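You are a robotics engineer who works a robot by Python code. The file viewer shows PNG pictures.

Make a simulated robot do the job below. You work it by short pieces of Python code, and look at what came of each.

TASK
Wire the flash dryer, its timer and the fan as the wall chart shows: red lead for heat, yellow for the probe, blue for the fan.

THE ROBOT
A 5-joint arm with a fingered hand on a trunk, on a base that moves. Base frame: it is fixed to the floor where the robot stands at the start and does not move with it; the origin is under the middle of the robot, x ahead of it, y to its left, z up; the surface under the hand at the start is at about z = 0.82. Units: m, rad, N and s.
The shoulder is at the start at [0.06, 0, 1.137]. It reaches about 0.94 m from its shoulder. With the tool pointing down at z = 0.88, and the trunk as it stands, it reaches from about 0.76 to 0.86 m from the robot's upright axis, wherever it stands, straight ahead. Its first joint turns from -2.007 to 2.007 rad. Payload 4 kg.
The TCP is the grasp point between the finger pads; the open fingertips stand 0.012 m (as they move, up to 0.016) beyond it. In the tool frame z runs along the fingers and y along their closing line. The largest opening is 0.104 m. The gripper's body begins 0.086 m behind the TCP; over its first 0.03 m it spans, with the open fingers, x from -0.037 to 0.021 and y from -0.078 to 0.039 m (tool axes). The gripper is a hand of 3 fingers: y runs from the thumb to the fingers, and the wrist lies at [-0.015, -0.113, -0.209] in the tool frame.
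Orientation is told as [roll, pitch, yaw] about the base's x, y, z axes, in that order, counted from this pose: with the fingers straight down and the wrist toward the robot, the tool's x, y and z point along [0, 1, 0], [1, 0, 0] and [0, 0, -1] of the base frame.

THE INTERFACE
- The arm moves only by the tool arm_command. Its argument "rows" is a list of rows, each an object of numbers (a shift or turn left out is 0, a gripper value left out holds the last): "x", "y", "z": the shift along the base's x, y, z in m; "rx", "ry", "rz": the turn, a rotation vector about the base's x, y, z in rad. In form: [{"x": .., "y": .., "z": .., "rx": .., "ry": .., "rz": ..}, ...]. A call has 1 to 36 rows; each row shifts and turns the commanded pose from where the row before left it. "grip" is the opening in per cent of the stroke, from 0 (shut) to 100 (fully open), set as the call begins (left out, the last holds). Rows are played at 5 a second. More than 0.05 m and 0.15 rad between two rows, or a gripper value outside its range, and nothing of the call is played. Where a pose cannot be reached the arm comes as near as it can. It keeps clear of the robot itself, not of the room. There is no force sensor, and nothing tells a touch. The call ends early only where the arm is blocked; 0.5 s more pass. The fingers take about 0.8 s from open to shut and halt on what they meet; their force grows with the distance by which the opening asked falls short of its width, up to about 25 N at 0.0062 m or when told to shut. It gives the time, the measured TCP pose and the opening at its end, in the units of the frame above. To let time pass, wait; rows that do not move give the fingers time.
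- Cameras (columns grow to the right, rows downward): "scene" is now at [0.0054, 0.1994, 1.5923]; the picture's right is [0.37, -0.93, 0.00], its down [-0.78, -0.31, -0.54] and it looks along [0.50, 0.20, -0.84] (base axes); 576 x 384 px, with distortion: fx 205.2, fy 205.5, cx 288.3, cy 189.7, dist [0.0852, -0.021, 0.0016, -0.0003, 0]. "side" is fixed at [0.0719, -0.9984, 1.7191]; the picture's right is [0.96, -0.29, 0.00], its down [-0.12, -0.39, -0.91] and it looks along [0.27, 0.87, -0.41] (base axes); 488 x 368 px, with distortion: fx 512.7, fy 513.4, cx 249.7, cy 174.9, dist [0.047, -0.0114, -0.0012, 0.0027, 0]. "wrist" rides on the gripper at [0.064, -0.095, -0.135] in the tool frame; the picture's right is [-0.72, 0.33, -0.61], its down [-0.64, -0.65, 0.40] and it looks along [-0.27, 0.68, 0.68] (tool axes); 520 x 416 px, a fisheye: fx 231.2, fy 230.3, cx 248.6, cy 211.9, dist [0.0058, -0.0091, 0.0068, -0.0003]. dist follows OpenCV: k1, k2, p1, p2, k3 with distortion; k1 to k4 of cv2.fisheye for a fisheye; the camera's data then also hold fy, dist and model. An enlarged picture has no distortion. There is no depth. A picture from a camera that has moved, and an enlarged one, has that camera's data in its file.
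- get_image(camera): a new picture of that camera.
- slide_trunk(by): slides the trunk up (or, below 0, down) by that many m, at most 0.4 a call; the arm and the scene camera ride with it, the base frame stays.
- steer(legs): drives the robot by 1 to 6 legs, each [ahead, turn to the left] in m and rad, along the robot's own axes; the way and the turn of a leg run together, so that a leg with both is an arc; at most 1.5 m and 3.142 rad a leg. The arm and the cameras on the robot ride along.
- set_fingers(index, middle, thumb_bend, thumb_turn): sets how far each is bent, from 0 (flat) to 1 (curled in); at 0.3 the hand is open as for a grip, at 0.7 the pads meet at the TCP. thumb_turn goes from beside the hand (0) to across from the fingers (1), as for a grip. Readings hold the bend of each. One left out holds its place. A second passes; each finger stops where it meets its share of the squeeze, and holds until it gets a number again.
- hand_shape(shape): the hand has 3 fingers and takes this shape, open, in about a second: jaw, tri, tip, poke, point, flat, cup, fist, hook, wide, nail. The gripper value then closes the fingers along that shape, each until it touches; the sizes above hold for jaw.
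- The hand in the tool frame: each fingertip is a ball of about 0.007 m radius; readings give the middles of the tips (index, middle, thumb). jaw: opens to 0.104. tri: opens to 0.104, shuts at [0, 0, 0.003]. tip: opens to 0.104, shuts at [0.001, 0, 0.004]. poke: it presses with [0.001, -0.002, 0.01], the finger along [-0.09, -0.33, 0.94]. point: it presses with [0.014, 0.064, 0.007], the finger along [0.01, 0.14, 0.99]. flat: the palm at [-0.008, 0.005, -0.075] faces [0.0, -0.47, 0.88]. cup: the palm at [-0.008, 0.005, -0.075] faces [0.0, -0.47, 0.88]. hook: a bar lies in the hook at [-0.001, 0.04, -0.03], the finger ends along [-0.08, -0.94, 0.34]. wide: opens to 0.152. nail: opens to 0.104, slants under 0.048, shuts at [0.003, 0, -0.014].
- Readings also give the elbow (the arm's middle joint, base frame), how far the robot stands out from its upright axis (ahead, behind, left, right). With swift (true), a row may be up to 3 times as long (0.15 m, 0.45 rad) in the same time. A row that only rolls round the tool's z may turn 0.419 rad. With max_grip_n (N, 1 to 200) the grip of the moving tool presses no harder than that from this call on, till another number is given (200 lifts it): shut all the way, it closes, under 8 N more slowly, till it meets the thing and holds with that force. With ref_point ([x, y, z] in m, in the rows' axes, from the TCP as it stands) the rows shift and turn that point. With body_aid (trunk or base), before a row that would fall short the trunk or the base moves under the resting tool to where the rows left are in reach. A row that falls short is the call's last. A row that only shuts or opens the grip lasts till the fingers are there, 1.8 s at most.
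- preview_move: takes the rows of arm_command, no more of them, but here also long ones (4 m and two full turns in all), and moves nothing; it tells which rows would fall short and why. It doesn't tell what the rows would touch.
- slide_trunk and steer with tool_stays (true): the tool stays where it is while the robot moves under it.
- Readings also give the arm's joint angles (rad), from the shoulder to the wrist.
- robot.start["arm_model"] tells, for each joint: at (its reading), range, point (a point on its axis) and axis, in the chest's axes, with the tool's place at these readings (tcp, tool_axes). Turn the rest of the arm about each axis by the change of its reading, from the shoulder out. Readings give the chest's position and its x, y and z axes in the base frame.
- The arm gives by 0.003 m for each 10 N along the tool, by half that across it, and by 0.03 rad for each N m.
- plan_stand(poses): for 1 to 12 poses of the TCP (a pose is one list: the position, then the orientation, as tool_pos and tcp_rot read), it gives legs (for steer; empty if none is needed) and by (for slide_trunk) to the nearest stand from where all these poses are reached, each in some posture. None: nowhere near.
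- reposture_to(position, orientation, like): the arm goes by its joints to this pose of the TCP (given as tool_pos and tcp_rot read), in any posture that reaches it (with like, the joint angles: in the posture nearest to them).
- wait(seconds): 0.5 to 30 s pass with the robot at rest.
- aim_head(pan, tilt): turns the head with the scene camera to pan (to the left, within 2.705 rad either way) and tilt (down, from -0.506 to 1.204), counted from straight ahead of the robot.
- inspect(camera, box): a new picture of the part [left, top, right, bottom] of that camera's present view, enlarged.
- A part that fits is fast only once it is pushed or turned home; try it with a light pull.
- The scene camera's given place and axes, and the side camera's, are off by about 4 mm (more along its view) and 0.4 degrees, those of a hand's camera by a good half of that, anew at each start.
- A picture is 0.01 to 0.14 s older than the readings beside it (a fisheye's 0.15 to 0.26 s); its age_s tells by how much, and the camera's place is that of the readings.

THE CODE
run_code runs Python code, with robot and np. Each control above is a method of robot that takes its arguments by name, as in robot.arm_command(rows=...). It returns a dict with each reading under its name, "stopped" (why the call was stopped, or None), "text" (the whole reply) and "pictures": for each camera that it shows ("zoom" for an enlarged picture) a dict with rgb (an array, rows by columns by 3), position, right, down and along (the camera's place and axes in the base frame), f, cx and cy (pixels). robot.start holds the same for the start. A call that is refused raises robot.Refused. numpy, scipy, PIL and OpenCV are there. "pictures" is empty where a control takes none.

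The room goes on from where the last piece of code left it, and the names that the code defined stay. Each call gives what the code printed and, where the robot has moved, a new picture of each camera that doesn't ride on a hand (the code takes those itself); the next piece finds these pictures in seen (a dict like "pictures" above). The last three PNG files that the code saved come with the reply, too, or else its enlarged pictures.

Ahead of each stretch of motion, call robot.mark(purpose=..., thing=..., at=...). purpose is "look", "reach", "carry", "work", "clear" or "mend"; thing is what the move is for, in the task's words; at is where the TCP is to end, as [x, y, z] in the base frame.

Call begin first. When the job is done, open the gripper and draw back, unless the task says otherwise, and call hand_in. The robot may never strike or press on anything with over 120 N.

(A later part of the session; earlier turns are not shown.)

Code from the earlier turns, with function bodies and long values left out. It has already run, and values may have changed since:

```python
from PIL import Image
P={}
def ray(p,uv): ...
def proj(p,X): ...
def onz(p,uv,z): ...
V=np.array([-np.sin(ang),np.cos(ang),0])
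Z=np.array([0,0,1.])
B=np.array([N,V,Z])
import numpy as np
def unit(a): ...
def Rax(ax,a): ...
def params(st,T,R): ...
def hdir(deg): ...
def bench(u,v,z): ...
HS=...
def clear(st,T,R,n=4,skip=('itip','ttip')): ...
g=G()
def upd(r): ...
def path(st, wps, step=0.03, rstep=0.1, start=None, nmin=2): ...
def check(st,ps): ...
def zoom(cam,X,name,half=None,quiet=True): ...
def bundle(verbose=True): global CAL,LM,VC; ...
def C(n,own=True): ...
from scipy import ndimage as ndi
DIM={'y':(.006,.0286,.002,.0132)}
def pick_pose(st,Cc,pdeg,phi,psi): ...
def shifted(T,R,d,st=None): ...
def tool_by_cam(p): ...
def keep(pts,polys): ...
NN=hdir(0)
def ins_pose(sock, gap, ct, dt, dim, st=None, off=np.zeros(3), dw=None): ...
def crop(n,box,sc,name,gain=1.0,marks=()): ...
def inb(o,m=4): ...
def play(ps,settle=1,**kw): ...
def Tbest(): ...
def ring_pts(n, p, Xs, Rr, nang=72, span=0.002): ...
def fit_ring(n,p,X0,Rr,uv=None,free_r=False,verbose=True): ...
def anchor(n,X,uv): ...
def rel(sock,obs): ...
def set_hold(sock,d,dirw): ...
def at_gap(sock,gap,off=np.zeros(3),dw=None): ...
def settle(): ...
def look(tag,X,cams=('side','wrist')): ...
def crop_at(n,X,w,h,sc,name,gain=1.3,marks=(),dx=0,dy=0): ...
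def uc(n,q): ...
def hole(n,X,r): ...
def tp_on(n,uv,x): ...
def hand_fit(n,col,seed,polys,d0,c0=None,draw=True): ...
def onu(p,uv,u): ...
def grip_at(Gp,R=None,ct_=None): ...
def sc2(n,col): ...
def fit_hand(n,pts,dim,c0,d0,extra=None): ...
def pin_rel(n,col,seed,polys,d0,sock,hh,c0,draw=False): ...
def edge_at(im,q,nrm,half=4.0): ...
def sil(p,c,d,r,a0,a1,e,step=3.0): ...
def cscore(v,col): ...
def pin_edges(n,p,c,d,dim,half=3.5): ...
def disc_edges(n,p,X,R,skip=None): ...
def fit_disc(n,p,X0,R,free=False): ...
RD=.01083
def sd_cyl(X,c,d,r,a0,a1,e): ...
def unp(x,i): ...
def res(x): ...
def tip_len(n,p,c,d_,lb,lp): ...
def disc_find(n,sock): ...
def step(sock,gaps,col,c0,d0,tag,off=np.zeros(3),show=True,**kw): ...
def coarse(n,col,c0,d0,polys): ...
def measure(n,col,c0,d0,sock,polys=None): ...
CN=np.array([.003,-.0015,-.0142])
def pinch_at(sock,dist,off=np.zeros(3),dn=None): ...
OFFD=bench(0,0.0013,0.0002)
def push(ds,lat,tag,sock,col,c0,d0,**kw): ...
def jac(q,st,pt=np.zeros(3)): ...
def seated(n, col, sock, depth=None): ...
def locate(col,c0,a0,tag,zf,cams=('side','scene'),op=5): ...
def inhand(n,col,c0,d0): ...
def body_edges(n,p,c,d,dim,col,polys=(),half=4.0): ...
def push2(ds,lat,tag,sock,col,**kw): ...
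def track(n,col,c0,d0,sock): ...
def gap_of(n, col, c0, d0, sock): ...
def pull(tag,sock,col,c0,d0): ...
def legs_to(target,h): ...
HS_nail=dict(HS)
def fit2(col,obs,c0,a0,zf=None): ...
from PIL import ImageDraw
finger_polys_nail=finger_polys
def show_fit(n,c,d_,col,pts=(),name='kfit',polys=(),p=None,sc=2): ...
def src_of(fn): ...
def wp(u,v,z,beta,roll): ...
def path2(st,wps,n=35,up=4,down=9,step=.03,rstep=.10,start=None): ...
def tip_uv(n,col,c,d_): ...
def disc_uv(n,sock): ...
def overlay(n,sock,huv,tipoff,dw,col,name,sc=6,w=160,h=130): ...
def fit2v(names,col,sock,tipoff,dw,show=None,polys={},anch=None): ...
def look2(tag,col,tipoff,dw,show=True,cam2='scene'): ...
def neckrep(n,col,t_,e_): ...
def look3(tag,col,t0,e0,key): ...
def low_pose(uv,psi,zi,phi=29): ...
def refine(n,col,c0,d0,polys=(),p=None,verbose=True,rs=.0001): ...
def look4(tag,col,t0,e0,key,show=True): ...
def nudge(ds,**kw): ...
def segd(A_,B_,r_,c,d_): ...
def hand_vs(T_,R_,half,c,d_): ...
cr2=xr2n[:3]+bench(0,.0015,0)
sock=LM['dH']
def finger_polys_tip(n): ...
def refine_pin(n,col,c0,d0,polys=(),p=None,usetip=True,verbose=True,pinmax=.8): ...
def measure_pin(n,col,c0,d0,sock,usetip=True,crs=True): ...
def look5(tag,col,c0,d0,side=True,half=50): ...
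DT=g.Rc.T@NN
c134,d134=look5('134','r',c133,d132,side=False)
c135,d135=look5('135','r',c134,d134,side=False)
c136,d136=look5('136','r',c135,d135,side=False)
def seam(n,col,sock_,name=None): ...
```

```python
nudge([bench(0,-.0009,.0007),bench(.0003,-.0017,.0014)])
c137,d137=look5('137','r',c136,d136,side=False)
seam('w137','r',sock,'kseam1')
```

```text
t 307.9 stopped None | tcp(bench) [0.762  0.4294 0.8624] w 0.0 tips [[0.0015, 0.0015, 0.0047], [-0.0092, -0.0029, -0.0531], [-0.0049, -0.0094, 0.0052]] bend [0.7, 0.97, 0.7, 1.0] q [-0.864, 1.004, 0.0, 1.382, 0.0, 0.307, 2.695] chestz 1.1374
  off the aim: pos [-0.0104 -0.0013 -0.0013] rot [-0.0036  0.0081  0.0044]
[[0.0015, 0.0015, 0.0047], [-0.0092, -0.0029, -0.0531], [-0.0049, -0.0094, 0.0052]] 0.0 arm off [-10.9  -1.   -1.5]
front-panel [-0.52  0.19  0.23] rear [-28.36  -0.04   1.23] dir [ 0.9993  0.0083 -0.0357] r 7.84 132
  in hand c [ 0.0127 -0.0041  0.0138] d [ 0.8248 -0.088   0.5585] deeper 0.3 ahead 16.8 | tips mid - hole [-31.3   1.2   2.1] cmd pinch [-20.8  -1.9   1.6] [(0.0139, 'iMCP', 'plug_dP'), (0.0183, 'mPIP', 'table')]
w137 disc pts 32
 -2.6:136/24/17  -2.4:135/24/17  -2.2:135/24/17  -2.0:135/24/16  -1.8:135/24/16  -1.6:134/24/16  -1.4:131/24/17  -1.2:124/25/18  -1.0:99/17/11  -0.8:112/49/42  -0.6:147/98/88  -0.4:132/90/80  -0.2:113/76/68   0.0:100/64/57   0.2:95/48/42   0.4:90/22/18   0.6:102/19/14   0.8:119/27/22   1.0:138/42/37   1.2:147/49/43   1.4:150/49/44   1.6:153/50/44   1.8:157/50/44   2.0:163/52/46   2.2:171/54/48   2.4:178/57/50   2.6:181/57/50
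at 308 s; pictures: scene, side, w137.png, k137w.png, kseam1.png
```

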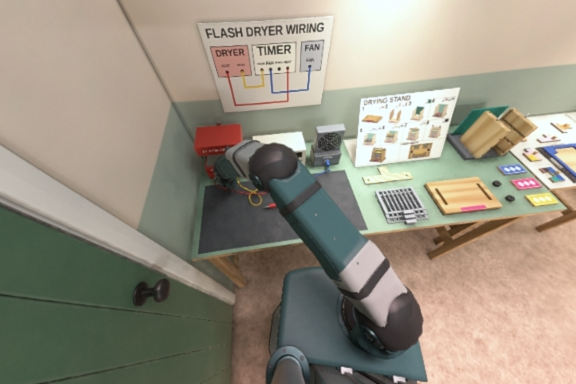

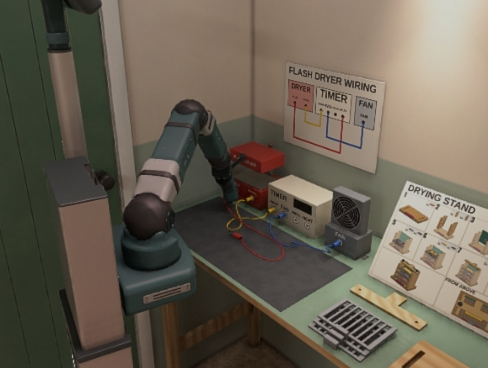

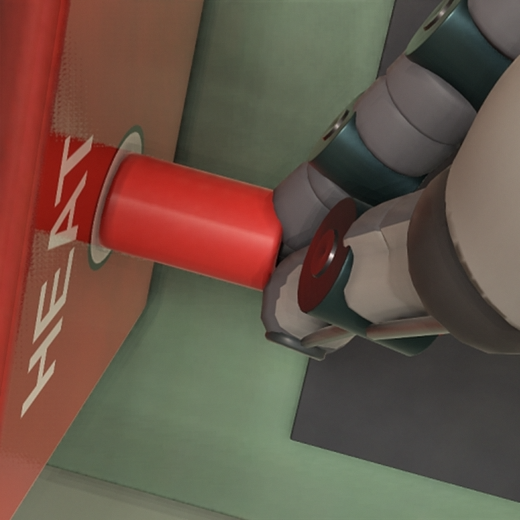

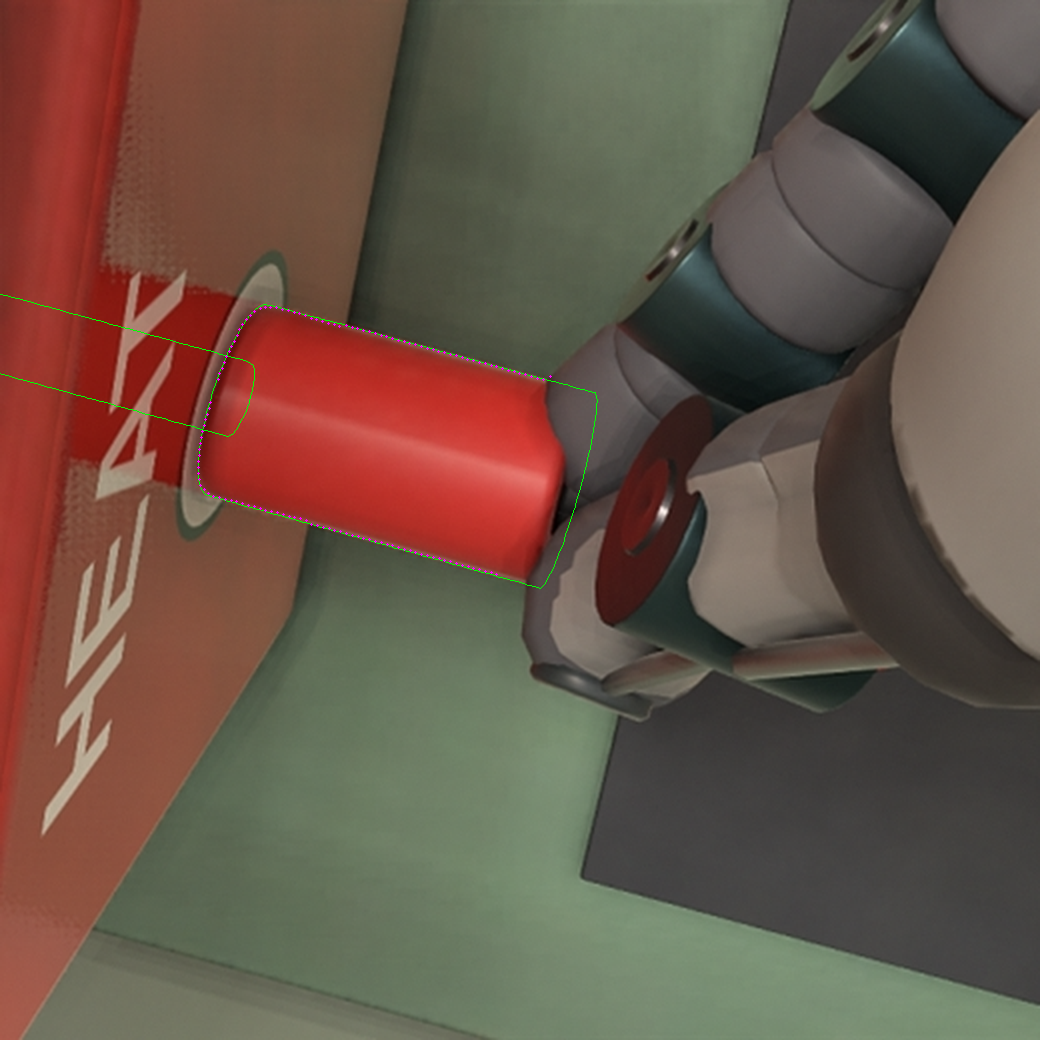

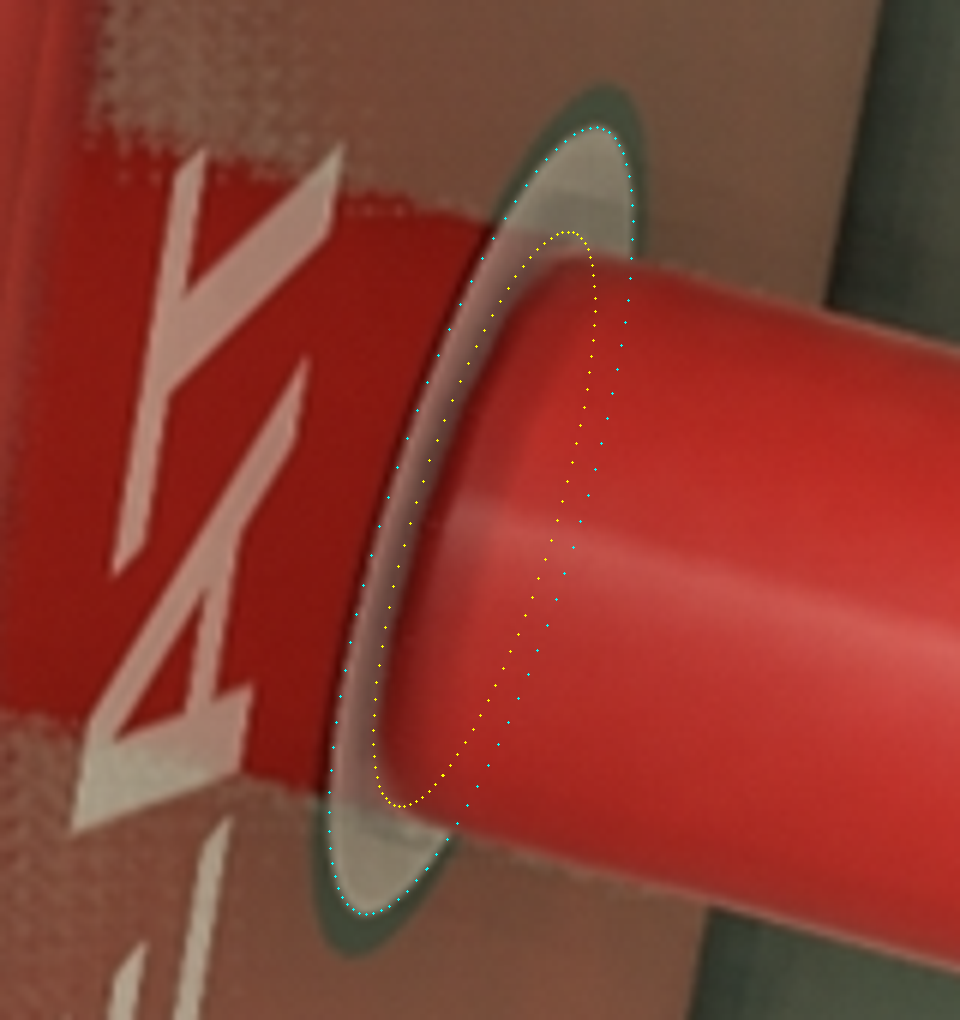

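```python
nudge([bench(-.004,-.0004,-.0007),bench(-.008,-.0007,-.0014),bench(-.012,-.0009,-.002),bench(-.0148,-.001,-.0023),bench(-.017,-.001,-.0024)],grip=0,max_grip_n=5)
c138,d138=look5('138','r',c137+DT*.004,d137,side=False)
seam('w138','r',sock,'kseam1')
zoom('side',bench(.65,.15,.83),'s138',half=60)
```

```text
t 309.9 stopped None | tcp(bench) [0.7584 0.43   0.8602] w 0.0 tips [[0.003, -0.0004, 0.0025], [-0.0092, -0.0027, -0.0561], [-0.0035, -0.0101, 0.0049]] bend [0.71, 0.99, 0.7, 1.0] q [-0.871, 0.986, 0.0, 1.424, 0.0, 0.264, 2.707] chestz 1.1371
  off the aim: pos [ 0.0031  0.0003 -0.0011] rot [ 0.0011  0.0005 -0.0013]
[[0.0025, -0.0016, 0.0019], [-0.0093, -0.0021, -0.057], [-0.0035, -0.0101, 0.0049]] 0.0 arm off [2.7 0.5 0.4]
front-panel [-0.13  0.27 -0.03] rear [-27.96   1.02  -0.91] dir [ 0.9991 -0.027   0.0317] r 7.89 139
  in hand c [ 0.0156 -0.0043  0.0172] d [ 0.8506 -0.1223  0.5115] deeper -5.0 ahead 20.6 | tips mid - hole [-34.8   0.2   4.2] cmd pinch [-37.8  -2.9  -0.8] [(0.0153, 'mPIP', 'table'), (0.0166, 'iPIP', 'table')]
w138 disc pts 38
 -2.6:137/25/17  -2.4:137/25/17  -2.2:137/25/17  -2.0:136/24/17  -1.8:136/25/17  -1.6:134/24/17  -1.4:130/26/19  -1.2:111/20/14  -1.0:92/22/15  -0.8:133/79/70  -0.6:153/108/97  -0.4:137/96/86  -0.2:121/85/75   0.0:101/68/60   0.2:93/59/52   0.4:93/44/38   0.6:98/24/19   0.8:116/23/19   1.0:134/32/27   1.2:152/47/41   1.4:158/51/45   1.6:160/51/45   1.8:165/52/46   2.0:170/53/47   2.2:178/56/49   2.4:186/58/51   2.6:190/59/52
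at 310 s; pictures: scene, side, k138w.png, kseam1.png, s138.png
```

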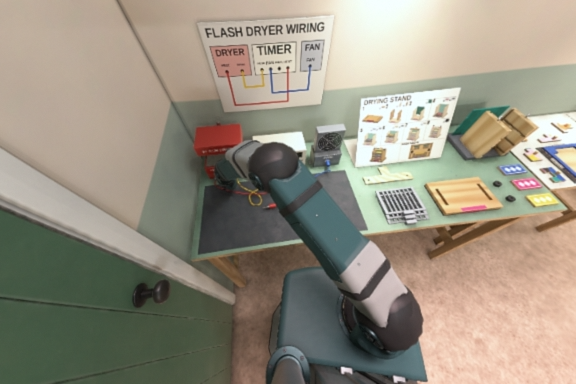

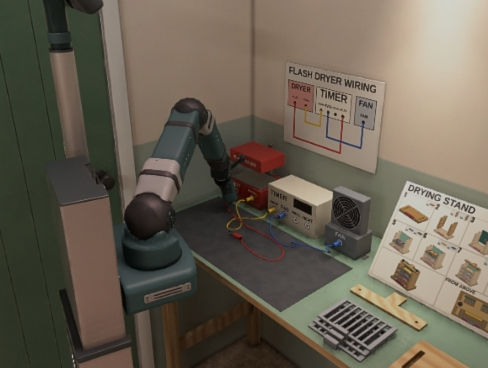

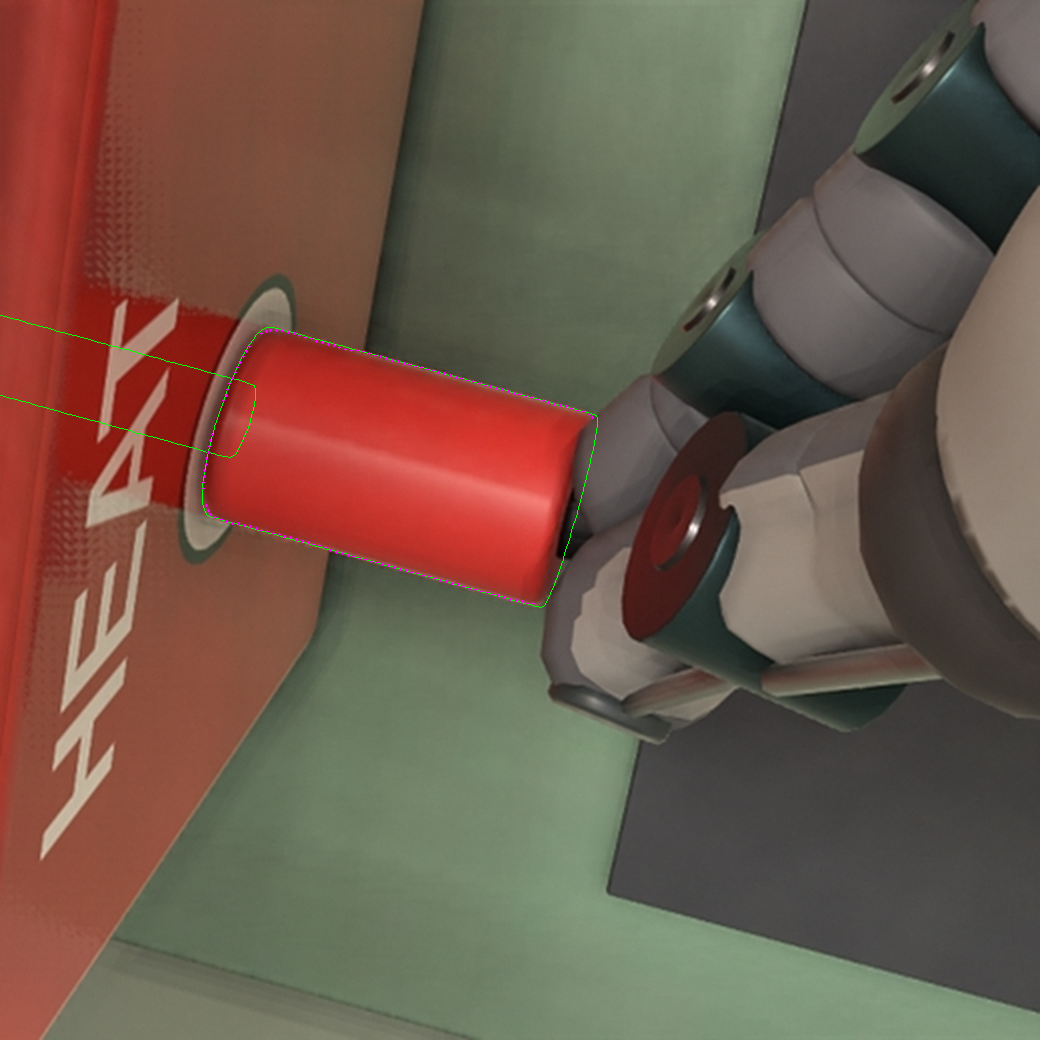

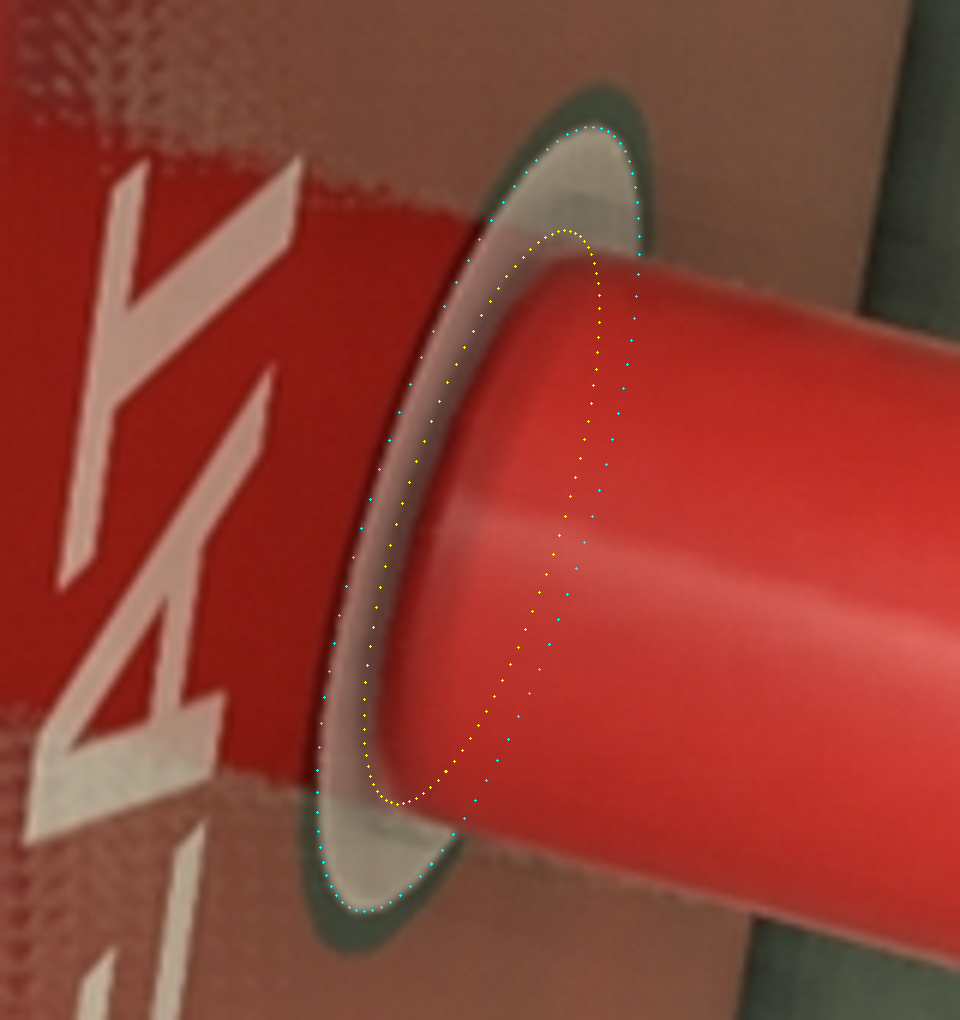

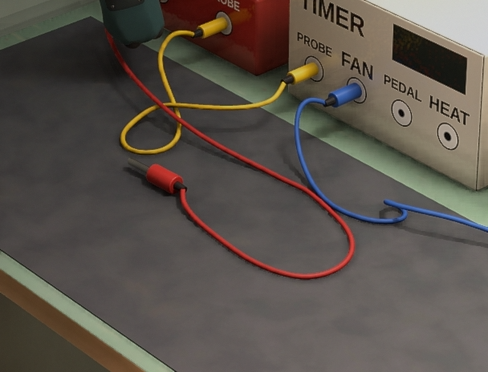

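```python
Tr,Rr_=shifted(g.Tc,g.Rc,-g.Rc[:,2]*.04+bench(-.02,0,.022))
ps=path(g.st,[shifted(g.Tc,g.Rc,-g.Rc[:,2]*.015+bench(-.004,0,.002)),(Tr,Rr_)],step=.014);check(g.st,ps)
robot.mark(purpose='clear',thing='red lead, plug in the dryer',at=[float(x) for x in Tr])
upd(robot.arm_command(rows=[dict(x=0.,y=0.,z=0.)],grip=22))
play(ps,settle=0)
robot.mark(purpose='reach',thing='red lead, plug for the timer',at=[float(x) for x in cr2])
upd(robot.hand_shape(shape='nail'));finger_polys=finger_polys_nail;HS.clear();HS.update(HS_nail);CT=CN.copy()
zoom('wrist',sock-.015*NN,'w139',half=34);seam('w139','r',sock,'kseam1')
zoom('side',bench(.64,.2,.83),'s139',half=40);zoom('scene',bench(.64,.2,.83),'c139',half=30)
```

```text
7 rows; least clearance (0.0183, 'mPIP', 'table') joint margins [1.0808 1.1027 0.8814 1.7555 0.293 ]
t 313.2 stopped None | tcp(bench) [0.713  0.4029 0.9011] w 0.0218 tips [[0.0004, 0.0191, 0.0041], [-0.0086, -0.0037, -0.0469], [-0.0007, -0.0202, 0.0033]] bend [0.6, 0.93, 0.61, 1.0] q [-0.874, 0.791, 0.0, 1.684, 0.0, 0.199, 2.71] chestz 1.1377
  off the aim: pos [-0.0006  0.0011 -0.0009] rot [-0.0018  0.0011 -0.0022]
w139 disc pts 72
 -2.6:138/25/17  -2.4:138/25/16  -2.2:137/25/16  -2.0:133/28/19  -1.8:109/23/16  -1.6:74/11/6  -1.4:76/28/22  -1.2:139/99/89  -1.0:171/135/121  -0.8:162/127/113  -0.6:154/120/106  -0.4:143/112/99  -0.2:128/99/88   0.0:105/80/71   0.2:90/63/55   0.4:90/46/40   0.6:101/28/23   0.8:119/25/20   1.0:135/32/26   1.2:149/42/37   1.4:157/48/42   1.6:161/49/43   1.8:167/51/44   2.0:174/53/46   2.2:180/54/47   2.4:183/55/47   2.6:184/54/47
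at 315 s; pictures: scene, side, kseam1.png, s139.png, c139.png
```

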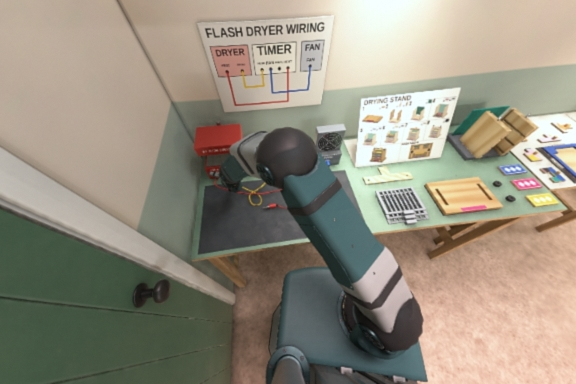

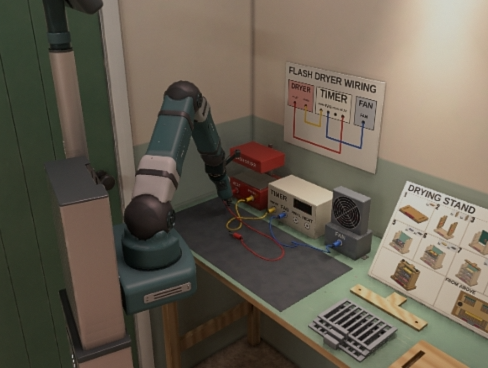

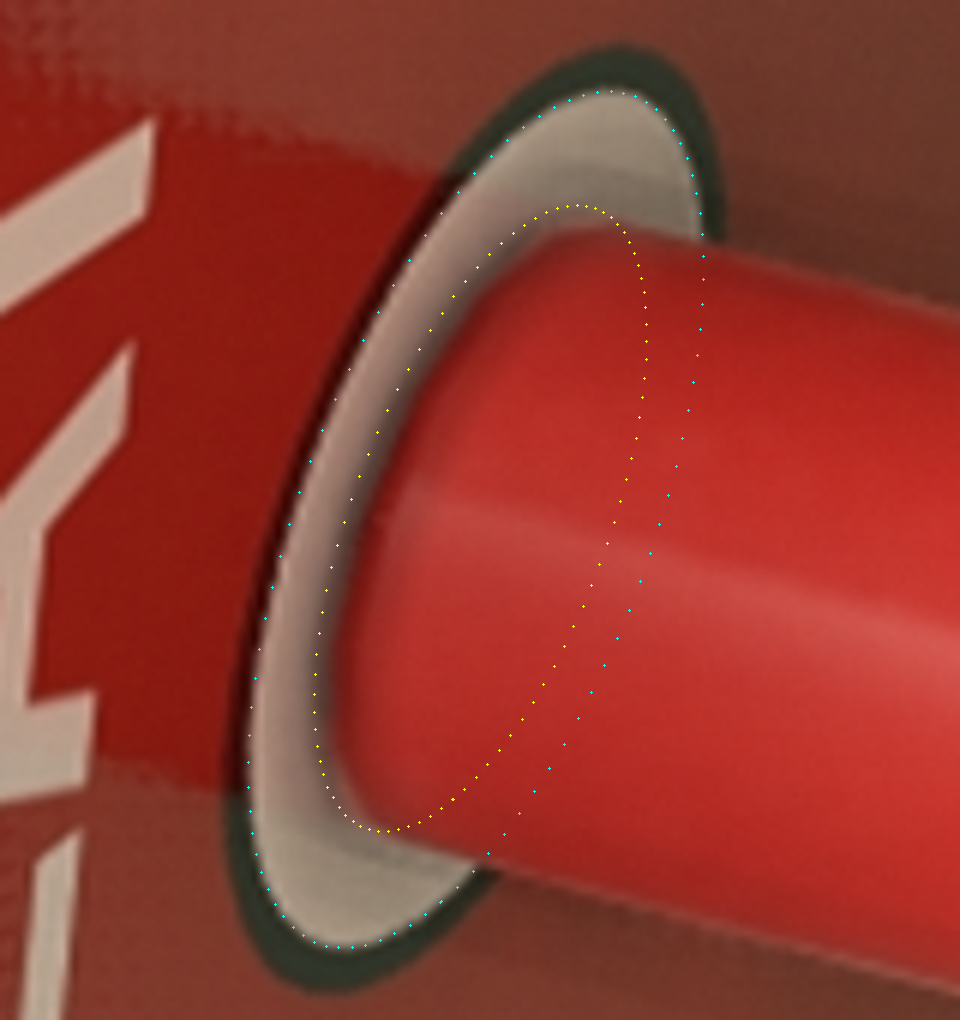

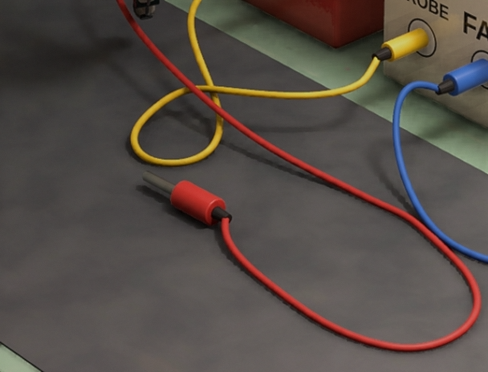

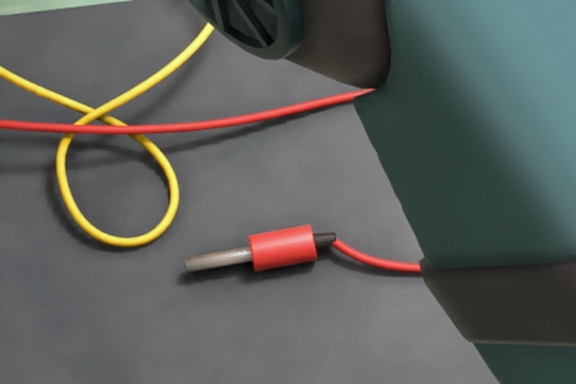

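```python
xr2n=locate('r',cr2,95,'140',.8300)
for uv in [(200,128),(280,112),(360,92)]: print((B@onz(C('c139'),uv,.828)).round(4),end=' ')
cr2=xr2n[:3]+bench(.0008,.0005,0);cr2[2]=.830
Cg=cr2-.004*hdir(xr2n[3]);Cg[2]=.8300;Tg,Rg,a_=pick_pose(g.st,Cg,80,28,.5);print(a_,clear(g.st,Tg,Rg,3))
Th,Rh=shifted(Tg,Rg,np.array([0,0,.022]));pr=params(g.st,Th,Rh);print(pr,params(g.st,g.Tc,g.Rc))
ps=path2(g.st,[wp(.665,.32,.90,2.55,1.85),wp(.618,.225,.872,pr[1]+.05,pr[2]+.15),(Th,Rh)],n=20,up=3,down=7,step=.02);check(g.st,ps)
for T_,R_ in ps[::4]+[ps[-1]]: print((B@T_).round(3),clear(g.st,T_,R_,1))
```

```text
fit [0.608  0.207  0.8312] [94.1111  0.9008  0.0079  0.0286] med res mm 0.09986527104243956
[0.6777 0.2381 0.828 ] [0.6811 0.2005 0.828 ] [0.6868 0.1622 0.828 ] 77.95167368134413 [(0.0024, 'tIP', 'table'), (0.0067, 'iDIP', 'table'), (0.0094, 'mPIP', 'table')]
(np.float64(0.7662181803623778), np.float64(2.3460598213403285), np.float64(0.7169804580181113), np.float64(-8.44918411074793e-06)) (np.float64(1.0478896355692553), np.float64(2.6743060092353685), np.float64(2.7080747133804626), np.float64(0.0004870137439559214))
20 rows; least clearance (0.0244, 'tIP', 'table') joint margins [1.0845 0.9088 0.2114 1.2721 0.3171]
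[0.712 0.4   0.902] [(0.0451, 'iPIP', 'table')]
[0.685 0.356 0.901] [(0.052, 'iPIP', 'table')]
[0.656 0.302 0.899] [(0.064, 'mPIP', 'table')]
[0.629 0.248 0.884] [(0.0657, 'mPIP', 'table')]
[0.614 0.214 0.854] [(0.0416, 'tIP', 'table')]
[0.611 0.207 0.838] [(0.0244, 'tIP', 'table')]
at 317 s; pictures: s140.png, c140.png
```

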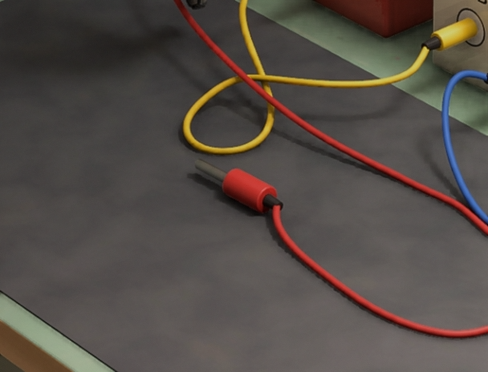

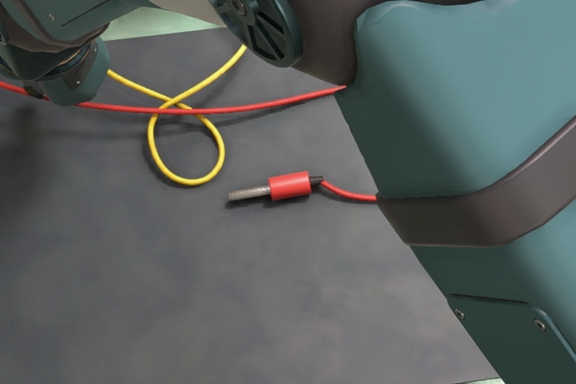

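```python
play(ps,settle=0,grip=24);settle()
print(g.r['fingertips'],g.r['gripper_width'])
zoom('wrist',cr2+hdir(94)*.012,'w141',half=46);n='w141';Tq,Rq=tool_by_cam(P[n]);Tb,Rb=Tbest()
c0,d0=coarse(n,'r',Rq.T@(cr2-Tq),Rq.T@hdir(94),finger_polys(n))
c141,d141,pts=refine_pin(n,'r',c0,d0,finger_polys(n));show_fit(n,c141,d141,'r',pts,'k141',finger_polys(n))
print(B@(Tq+Rq@c141),B@(Tb+Rb@c141),B@Rb@d141,B@(Tb-g.Tc))
```

```text
t 323.8 stopped None | tcp(bench) [0.6109 0.2072 0.839 ] w 0.0253 tips [[0.0024, 0.0183, -0.0142], [-0.0086, -0.0037, -0.0469], [0.0019, -0.0202, -0.0151]] bend [0.71, 0.93, 0.5, 1.0] q [-0.593, 0.721, 0.0, 2.354, 0.0, -0.728, 0.716] chestz 1.1377
  off the aim: pos [-0.0005  0.0001  0.0009] rot [-0.0015  0.001   0.0043]
[[0.0024, 0.0183, -0.0142], [-0.0086, -0.0037, -0.0469], [0.0019, -0.0202, -0.0151]] 0.0253
w141 c [-0.0047 -0.0023  0.0052] d [ 0.8477 -0.2542  0.4655] phi 28.8 skew -14.7 r 7.94 3.16 n 155 88 tip res -0.18 tip [ 0.032  -0.0133  0.0254]
[0.6076 0.2071 0.8307] [0.6083 0.2066 0.8316] [-0.0505  0.9986 -0.0163] [-0.0007  0.0007  0.0003]
at 324 s; pictures: scene, side, w141.png, k141.png
```

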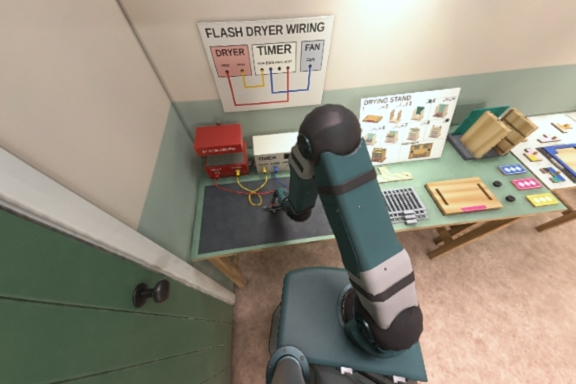

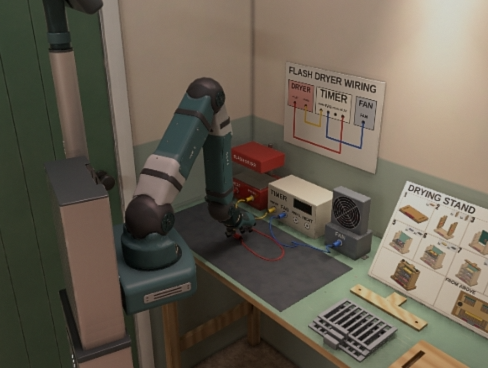

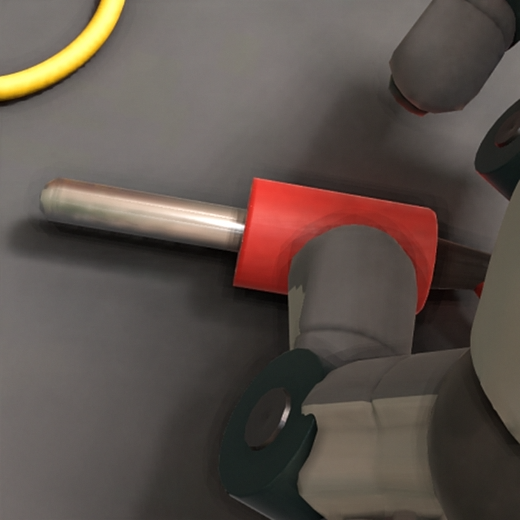

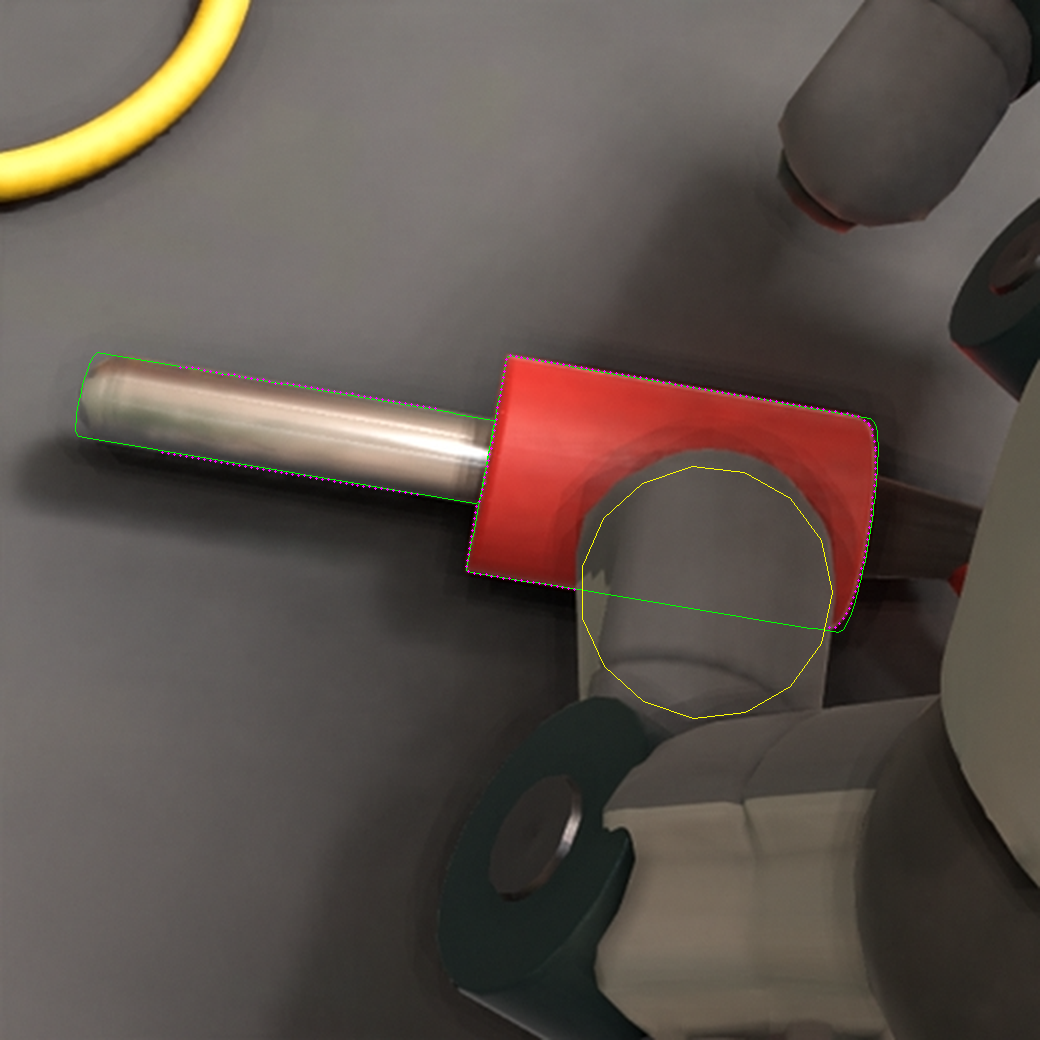

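```python
import inspect as _i
robot.mark(purpose="reach",thing="red lead, plug for the timer",at=[float(x) for x in Tg])
play([shifted(Tg,Rg,np.array([0,0,z])) for z in (.012,.005,.002,0)],settle=0);settle()
print(B@g.T,g.r['fingertips'])
zoom('wrist',Cg,'w142',half=55)
c142,d142=inhand('w142','r',g.R.T@(bench(.6088,.2075,.830)-g.T),g.R.T@hdir(93.5))
show_fit('w142',c142,d142,'r',np.zeros((0,2)),'k142w')
```

```text
t 325.5 stopped None | tcp(bench) [0.6108 0.2082 0.8163] w 0.0253 tips [[0.0024, 0.0183, -0.0142], [-0.0096, -0.0043, -0.0485], [0.0019, -0.0202, -0.0151]] bend [0.71, 0.93, 0.5, 1.0] q [-0.593, 0.799, 0.0, 2.325, 0.0, -0.775, 0.716] chestz 1.1378
  off the aim: pos [-0.0007  0.0011  0.0002] rot [-0.0015  0.0011  0.0043]
[0.6109 0.208  0.8163] [[0.0024, 0.0183, -0.0142], [-0.009, -0.0045, -0.0471], [0.0019, -0.0202, -0.0151]]
w142 c [ 0.0053 -0.0013 -0.0151] d [ 0.9111 -0.2399  0.3352] phi 20.2 skew -13.9 r 7.95 n 159 res mm 0.014 tip [ 0.0448 -0.0117 -0.0005]
  deeper 1.4 ahead 2.8 tips to axis [18.6, 19.1] world dir [-0.0391  0.991   0.1282]
at 326 s; pictures: scene, side, w142.png, k142w.png
```

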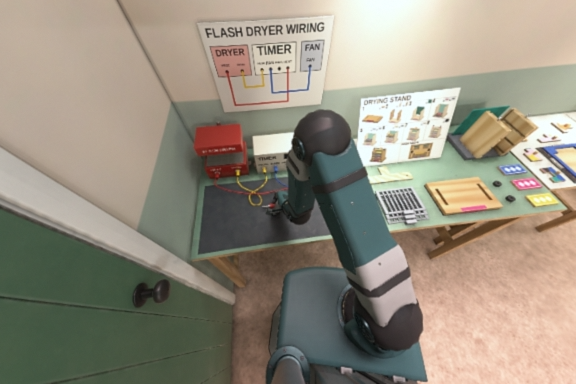

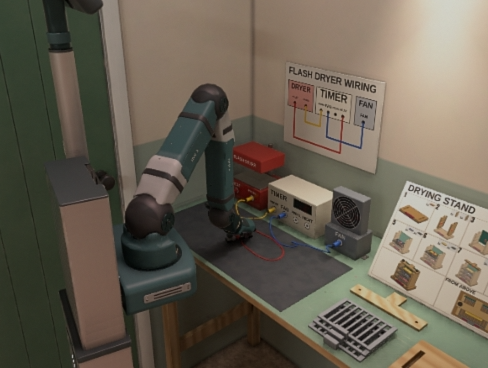

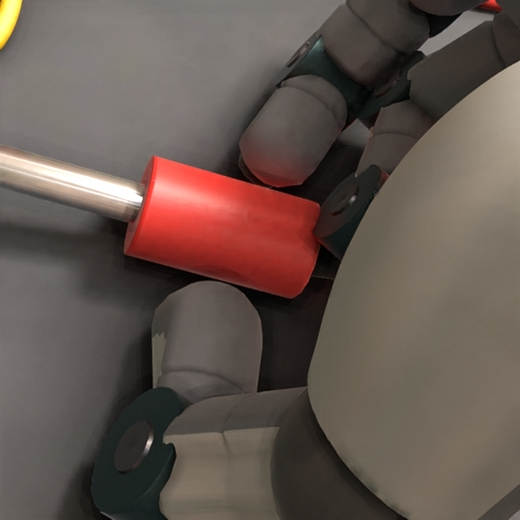

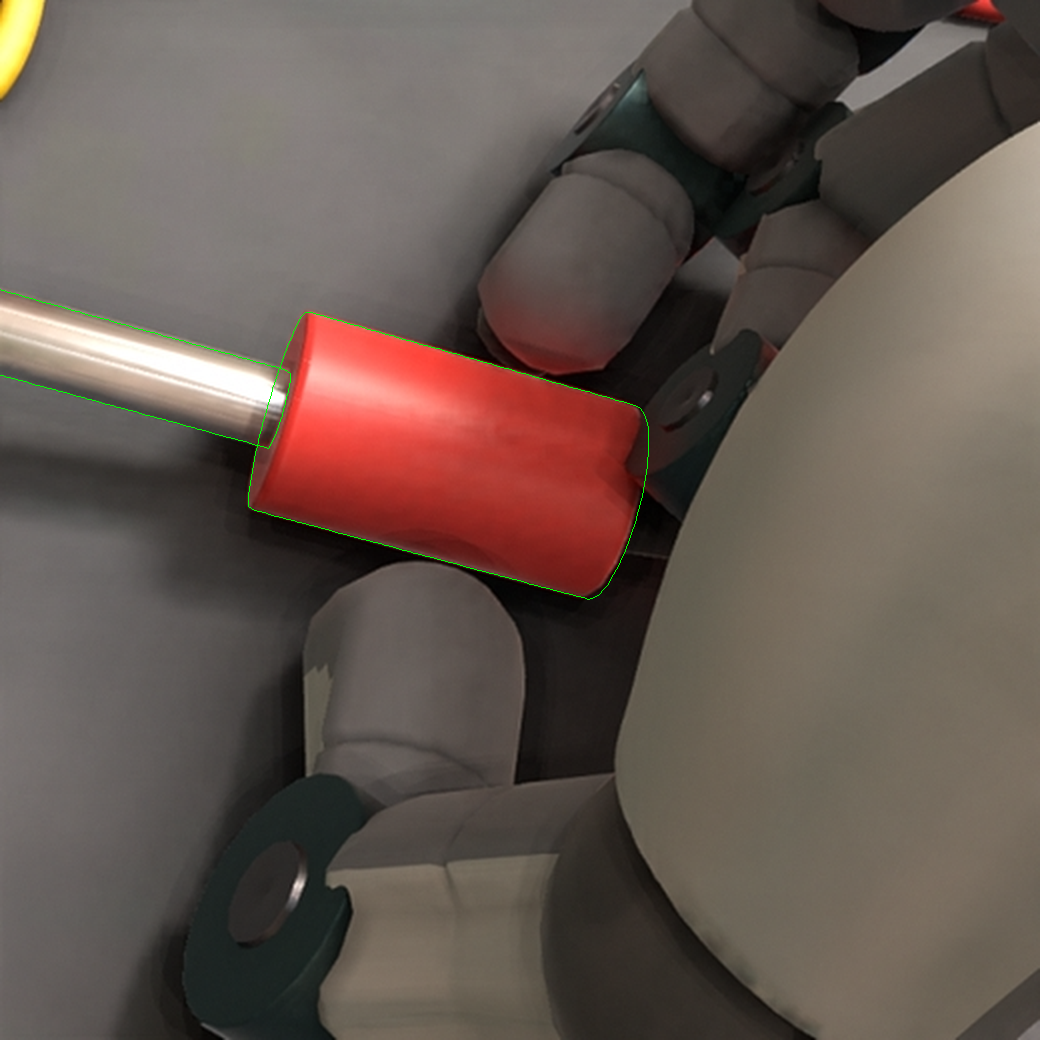

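```python
c142,d142,pts=refine_pin('w142','r',c142,d142,finger_polys('w142'),usetip=False)
print(B@(g.T+g.R@c142),B@g.R@d142)
t=np.array(g.r['fingertips']);print([B@(g.T+g.R@x) for x in t])
```

```text
w142 c [ 0.0053 -0.0014 -0.0151] d [ 0.9106 -0.2397  0.3367] phi 20.3 skew -13.9 r 7.95 3.06 n 160 68 tip res None tip [ 0.0448 -0.0117 -0.0005]
[0.6089 0.206  0.8321] [-0.0388  0.9912  0.1267]
[array([0.6277, 0.1999, 0.8301]), array([0.6   , 0.1797, 0.8537]), array([0.5899, 0.2069, 0.8304])]
at 326 s; pictures: none, as the robot has not moved
```

```python
sock=LM['tH']
for c_,d_ in ((c142,d142),(c142,unit(np.array([.8477,-.2542,.4655])))):
    for gap in (.012,0,-.015,-.0294):
        T_,R_=ins_pose(sock,gap,c_,d_,DIM['r'],off=OFFD)
        print(gap,B@T_,np.round(params(g.st,T_,R_),3) if False else params(g.st,T_,R_),clear(g.st,T_,R_,4))
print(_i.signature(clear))
print(clear(g.st,g.T,g.R,8))
crop_at('w142',Cg-hdir(93)*.012,330,260,3,'k142b',1.6,dx=20)
```

```text
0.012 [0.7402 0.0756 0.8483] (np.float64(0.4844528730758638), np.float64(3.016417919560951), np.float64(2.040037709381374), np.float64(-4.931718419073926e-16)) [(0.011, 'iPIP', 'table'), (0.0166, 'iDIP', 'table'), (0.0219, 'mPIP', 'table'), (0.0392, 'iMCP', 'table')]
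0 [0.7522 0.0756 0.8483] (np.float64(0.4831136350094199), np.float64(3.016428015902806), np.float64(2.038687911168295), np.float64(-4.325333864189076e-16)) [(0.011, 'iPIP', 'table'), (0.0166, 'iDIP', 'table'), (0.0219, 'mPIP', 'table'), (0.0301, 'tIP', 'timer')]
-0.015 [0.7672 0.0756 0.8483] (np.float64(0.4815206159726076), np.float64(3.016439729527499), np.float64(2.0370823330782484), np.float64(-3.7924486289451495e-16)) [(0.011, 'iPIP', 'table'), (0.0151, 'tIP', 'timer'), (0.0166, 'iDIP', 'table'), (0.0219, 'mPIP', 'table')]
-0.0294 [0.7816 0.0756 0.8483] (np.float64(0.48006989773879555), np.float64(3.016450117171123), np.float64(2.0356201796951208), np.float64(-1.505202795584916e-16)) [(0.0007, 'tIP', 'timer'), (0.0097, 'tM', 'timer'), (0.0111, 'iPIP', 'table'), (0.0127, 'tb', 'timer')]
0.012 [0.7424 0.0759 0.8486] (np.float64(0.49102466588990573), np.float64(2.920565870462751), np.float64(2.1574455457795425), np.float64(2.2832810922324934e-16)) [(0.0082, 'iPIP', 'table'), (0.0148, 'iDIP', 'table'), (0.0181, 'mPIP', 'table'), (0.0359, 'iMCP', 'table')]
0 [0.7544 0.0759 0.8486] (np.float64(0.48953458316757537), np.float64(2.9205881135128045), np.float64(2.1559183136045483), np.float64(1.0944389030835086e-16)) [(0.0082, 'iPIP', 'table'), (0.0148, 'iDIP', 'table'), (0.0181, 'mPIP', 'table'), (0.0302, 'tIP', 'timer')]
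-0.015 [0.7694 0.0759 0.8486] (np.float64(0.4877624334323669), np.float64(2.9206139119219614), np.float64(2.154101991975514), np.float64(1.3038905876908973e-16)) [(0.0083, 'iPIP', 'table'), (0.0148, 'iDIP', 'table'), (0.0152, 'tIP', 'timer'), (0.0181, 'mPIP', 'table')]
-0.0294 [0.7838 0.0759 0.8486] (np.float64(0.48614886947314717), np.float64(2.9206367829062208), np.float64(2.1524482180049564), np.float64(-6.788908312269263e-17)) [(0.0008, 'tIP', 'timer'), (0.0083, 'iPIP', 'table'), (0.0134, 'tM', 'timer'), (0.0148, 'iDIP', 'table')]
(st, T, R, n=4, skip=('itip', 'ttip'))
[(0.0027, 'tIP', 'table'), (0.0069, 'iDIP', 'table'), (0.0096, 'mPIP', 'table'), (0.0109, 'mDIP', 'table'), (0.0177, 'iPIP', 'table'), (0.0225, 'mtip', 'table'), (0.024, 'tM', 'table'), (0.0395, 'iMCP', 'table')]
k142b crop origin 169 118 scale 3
at 326 s; pictures: k142b.png
```

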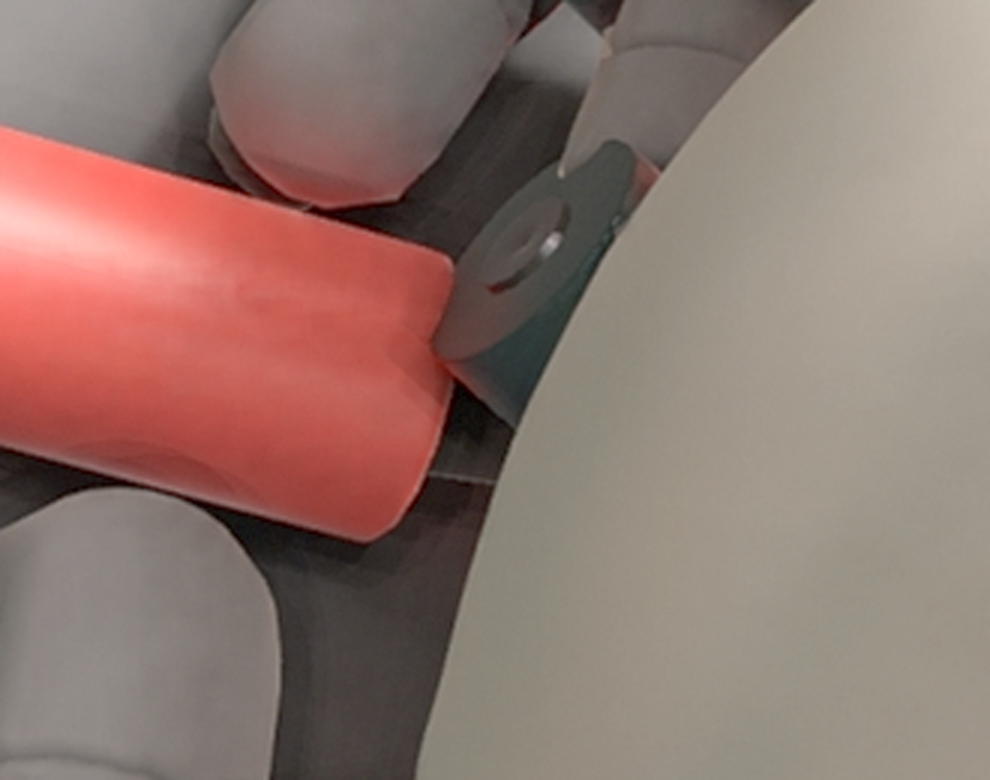

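```python
play([(g.Tc,g.Rc)],settle=0,grip=0,max_grip_n=6)
print(g.r['fingertips'],g.r['gripper_width'])
zoom('wrist',Cg,'w143',half=55)
```

```text
t 327.3 stopped None | tcp(bench) [0.6112 0.2091 0.8139] w 0.0134 tips [[0.0035, 0.0114, -0.0145], [-0.0087, -0.0036, -0.0516], [0.0028, -0.0145, -0.0159]] bend [0.74, 0.96, 0.5, 1.0] q [-0.593, 0.801, 0.0, 2.323, 0.0, -0.777, 0.716] chestz 1.1377
  off the aim: pos [-0.0003  0.002  -0.0022] rot [-0.0015  0.0011  0.0043]
[[0.0035, 0.0114, -0.0145], [-0.0087, -0.0036, -0.0516], [0.0028, -0.0145, -0.0159]] 0.0134
at 327 s; pictures: scene, side, w143.png
```

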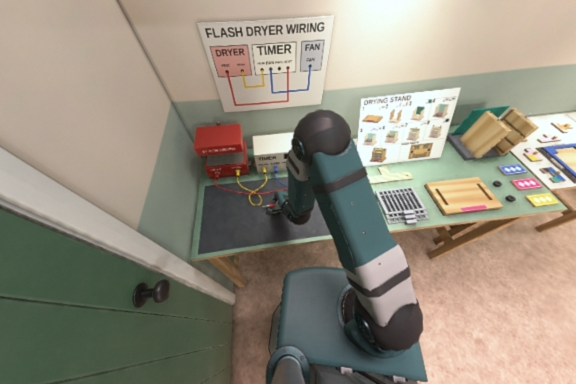

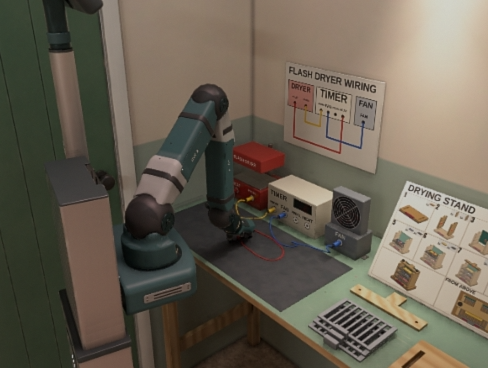

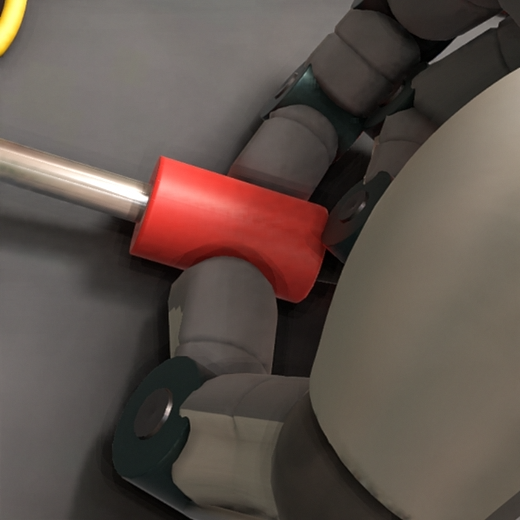

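```python
Tt,Rt=ins_pose(sock,.012,c142,d142,DIM['r'],off=OFFD)
robot.mark(purpose="carry",thing="red lead, plug to the timer's HEAT socket",at=[float(x) for x in Tt])
play([shifted(Tg,Rg,np.array([0,0,z])) for z in (.003,.008,.016,.026,.036,.044,.048)],settle=0);settle()
print(g.r['fingertips'],g.r['gripper_width'])
zoom('wrist',g.T+g.R@(c142+d142*.012),'w144',half=62)
c144,d144=inhand('w144','r',c142,d142)
c144,d144,pts=refine_pin('w144','r',c144,d144,finger_polys('w144'))
show_fit('w144',c144,d144,'r',pts,'k144w')
zoom('side',bench(.68,.1,.84),'s144',half=60)
```

```text
t 329.1 stopped None | tcp(bench) [0.611  0.2076 0.8636] w 0.0127 tips [[0.0031, 0.0123, -0.0126], [-0.0089, -0.0038, -0.0539], [0.0028, -0.0145, -0.0159]] bend [0.74, 0.97, 0.5, 1.0] q [-0.593, 0.634, 0.0, 2.382, 0.0, -0.667, 0.716] chestz 1.1377
  off the aim: pos [-0.0005  0.0004 -0.0005] rot [-0.0016  0.001   0.0043]
[[0.0031, 0.0123, -0.0126], [-0.0089, -0.0038, -0.0539], [0.0028, -0.0145, -0.0159]] 0.0127
w144 c [ 0.0027  0.0029 -0.0103] d [ 0.9282 -0.1932  0.3178] phi 18.9 skew -11.1 r 8.2 n 123 res mm 0.02 tip [ 0.043  -0.0055  0.0034]
  deeper -3.2 ahead 0.3 tips to axis [9.5, 18.2] world dir [0.0078 0.9884 0.152 ]
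w144 c [ 0.0034  0.0019 -0.0116] d [ 0.9234 -0.1764  0.3407] phi 20.3 skew -10.2 r 8.12 3.27 n 126 70 tip res -0.56 tip [ 0.0434 -0.0057  0.0032]
at 330 s; pictures: scene, side, w144.png, k144w.png, s144.png
```

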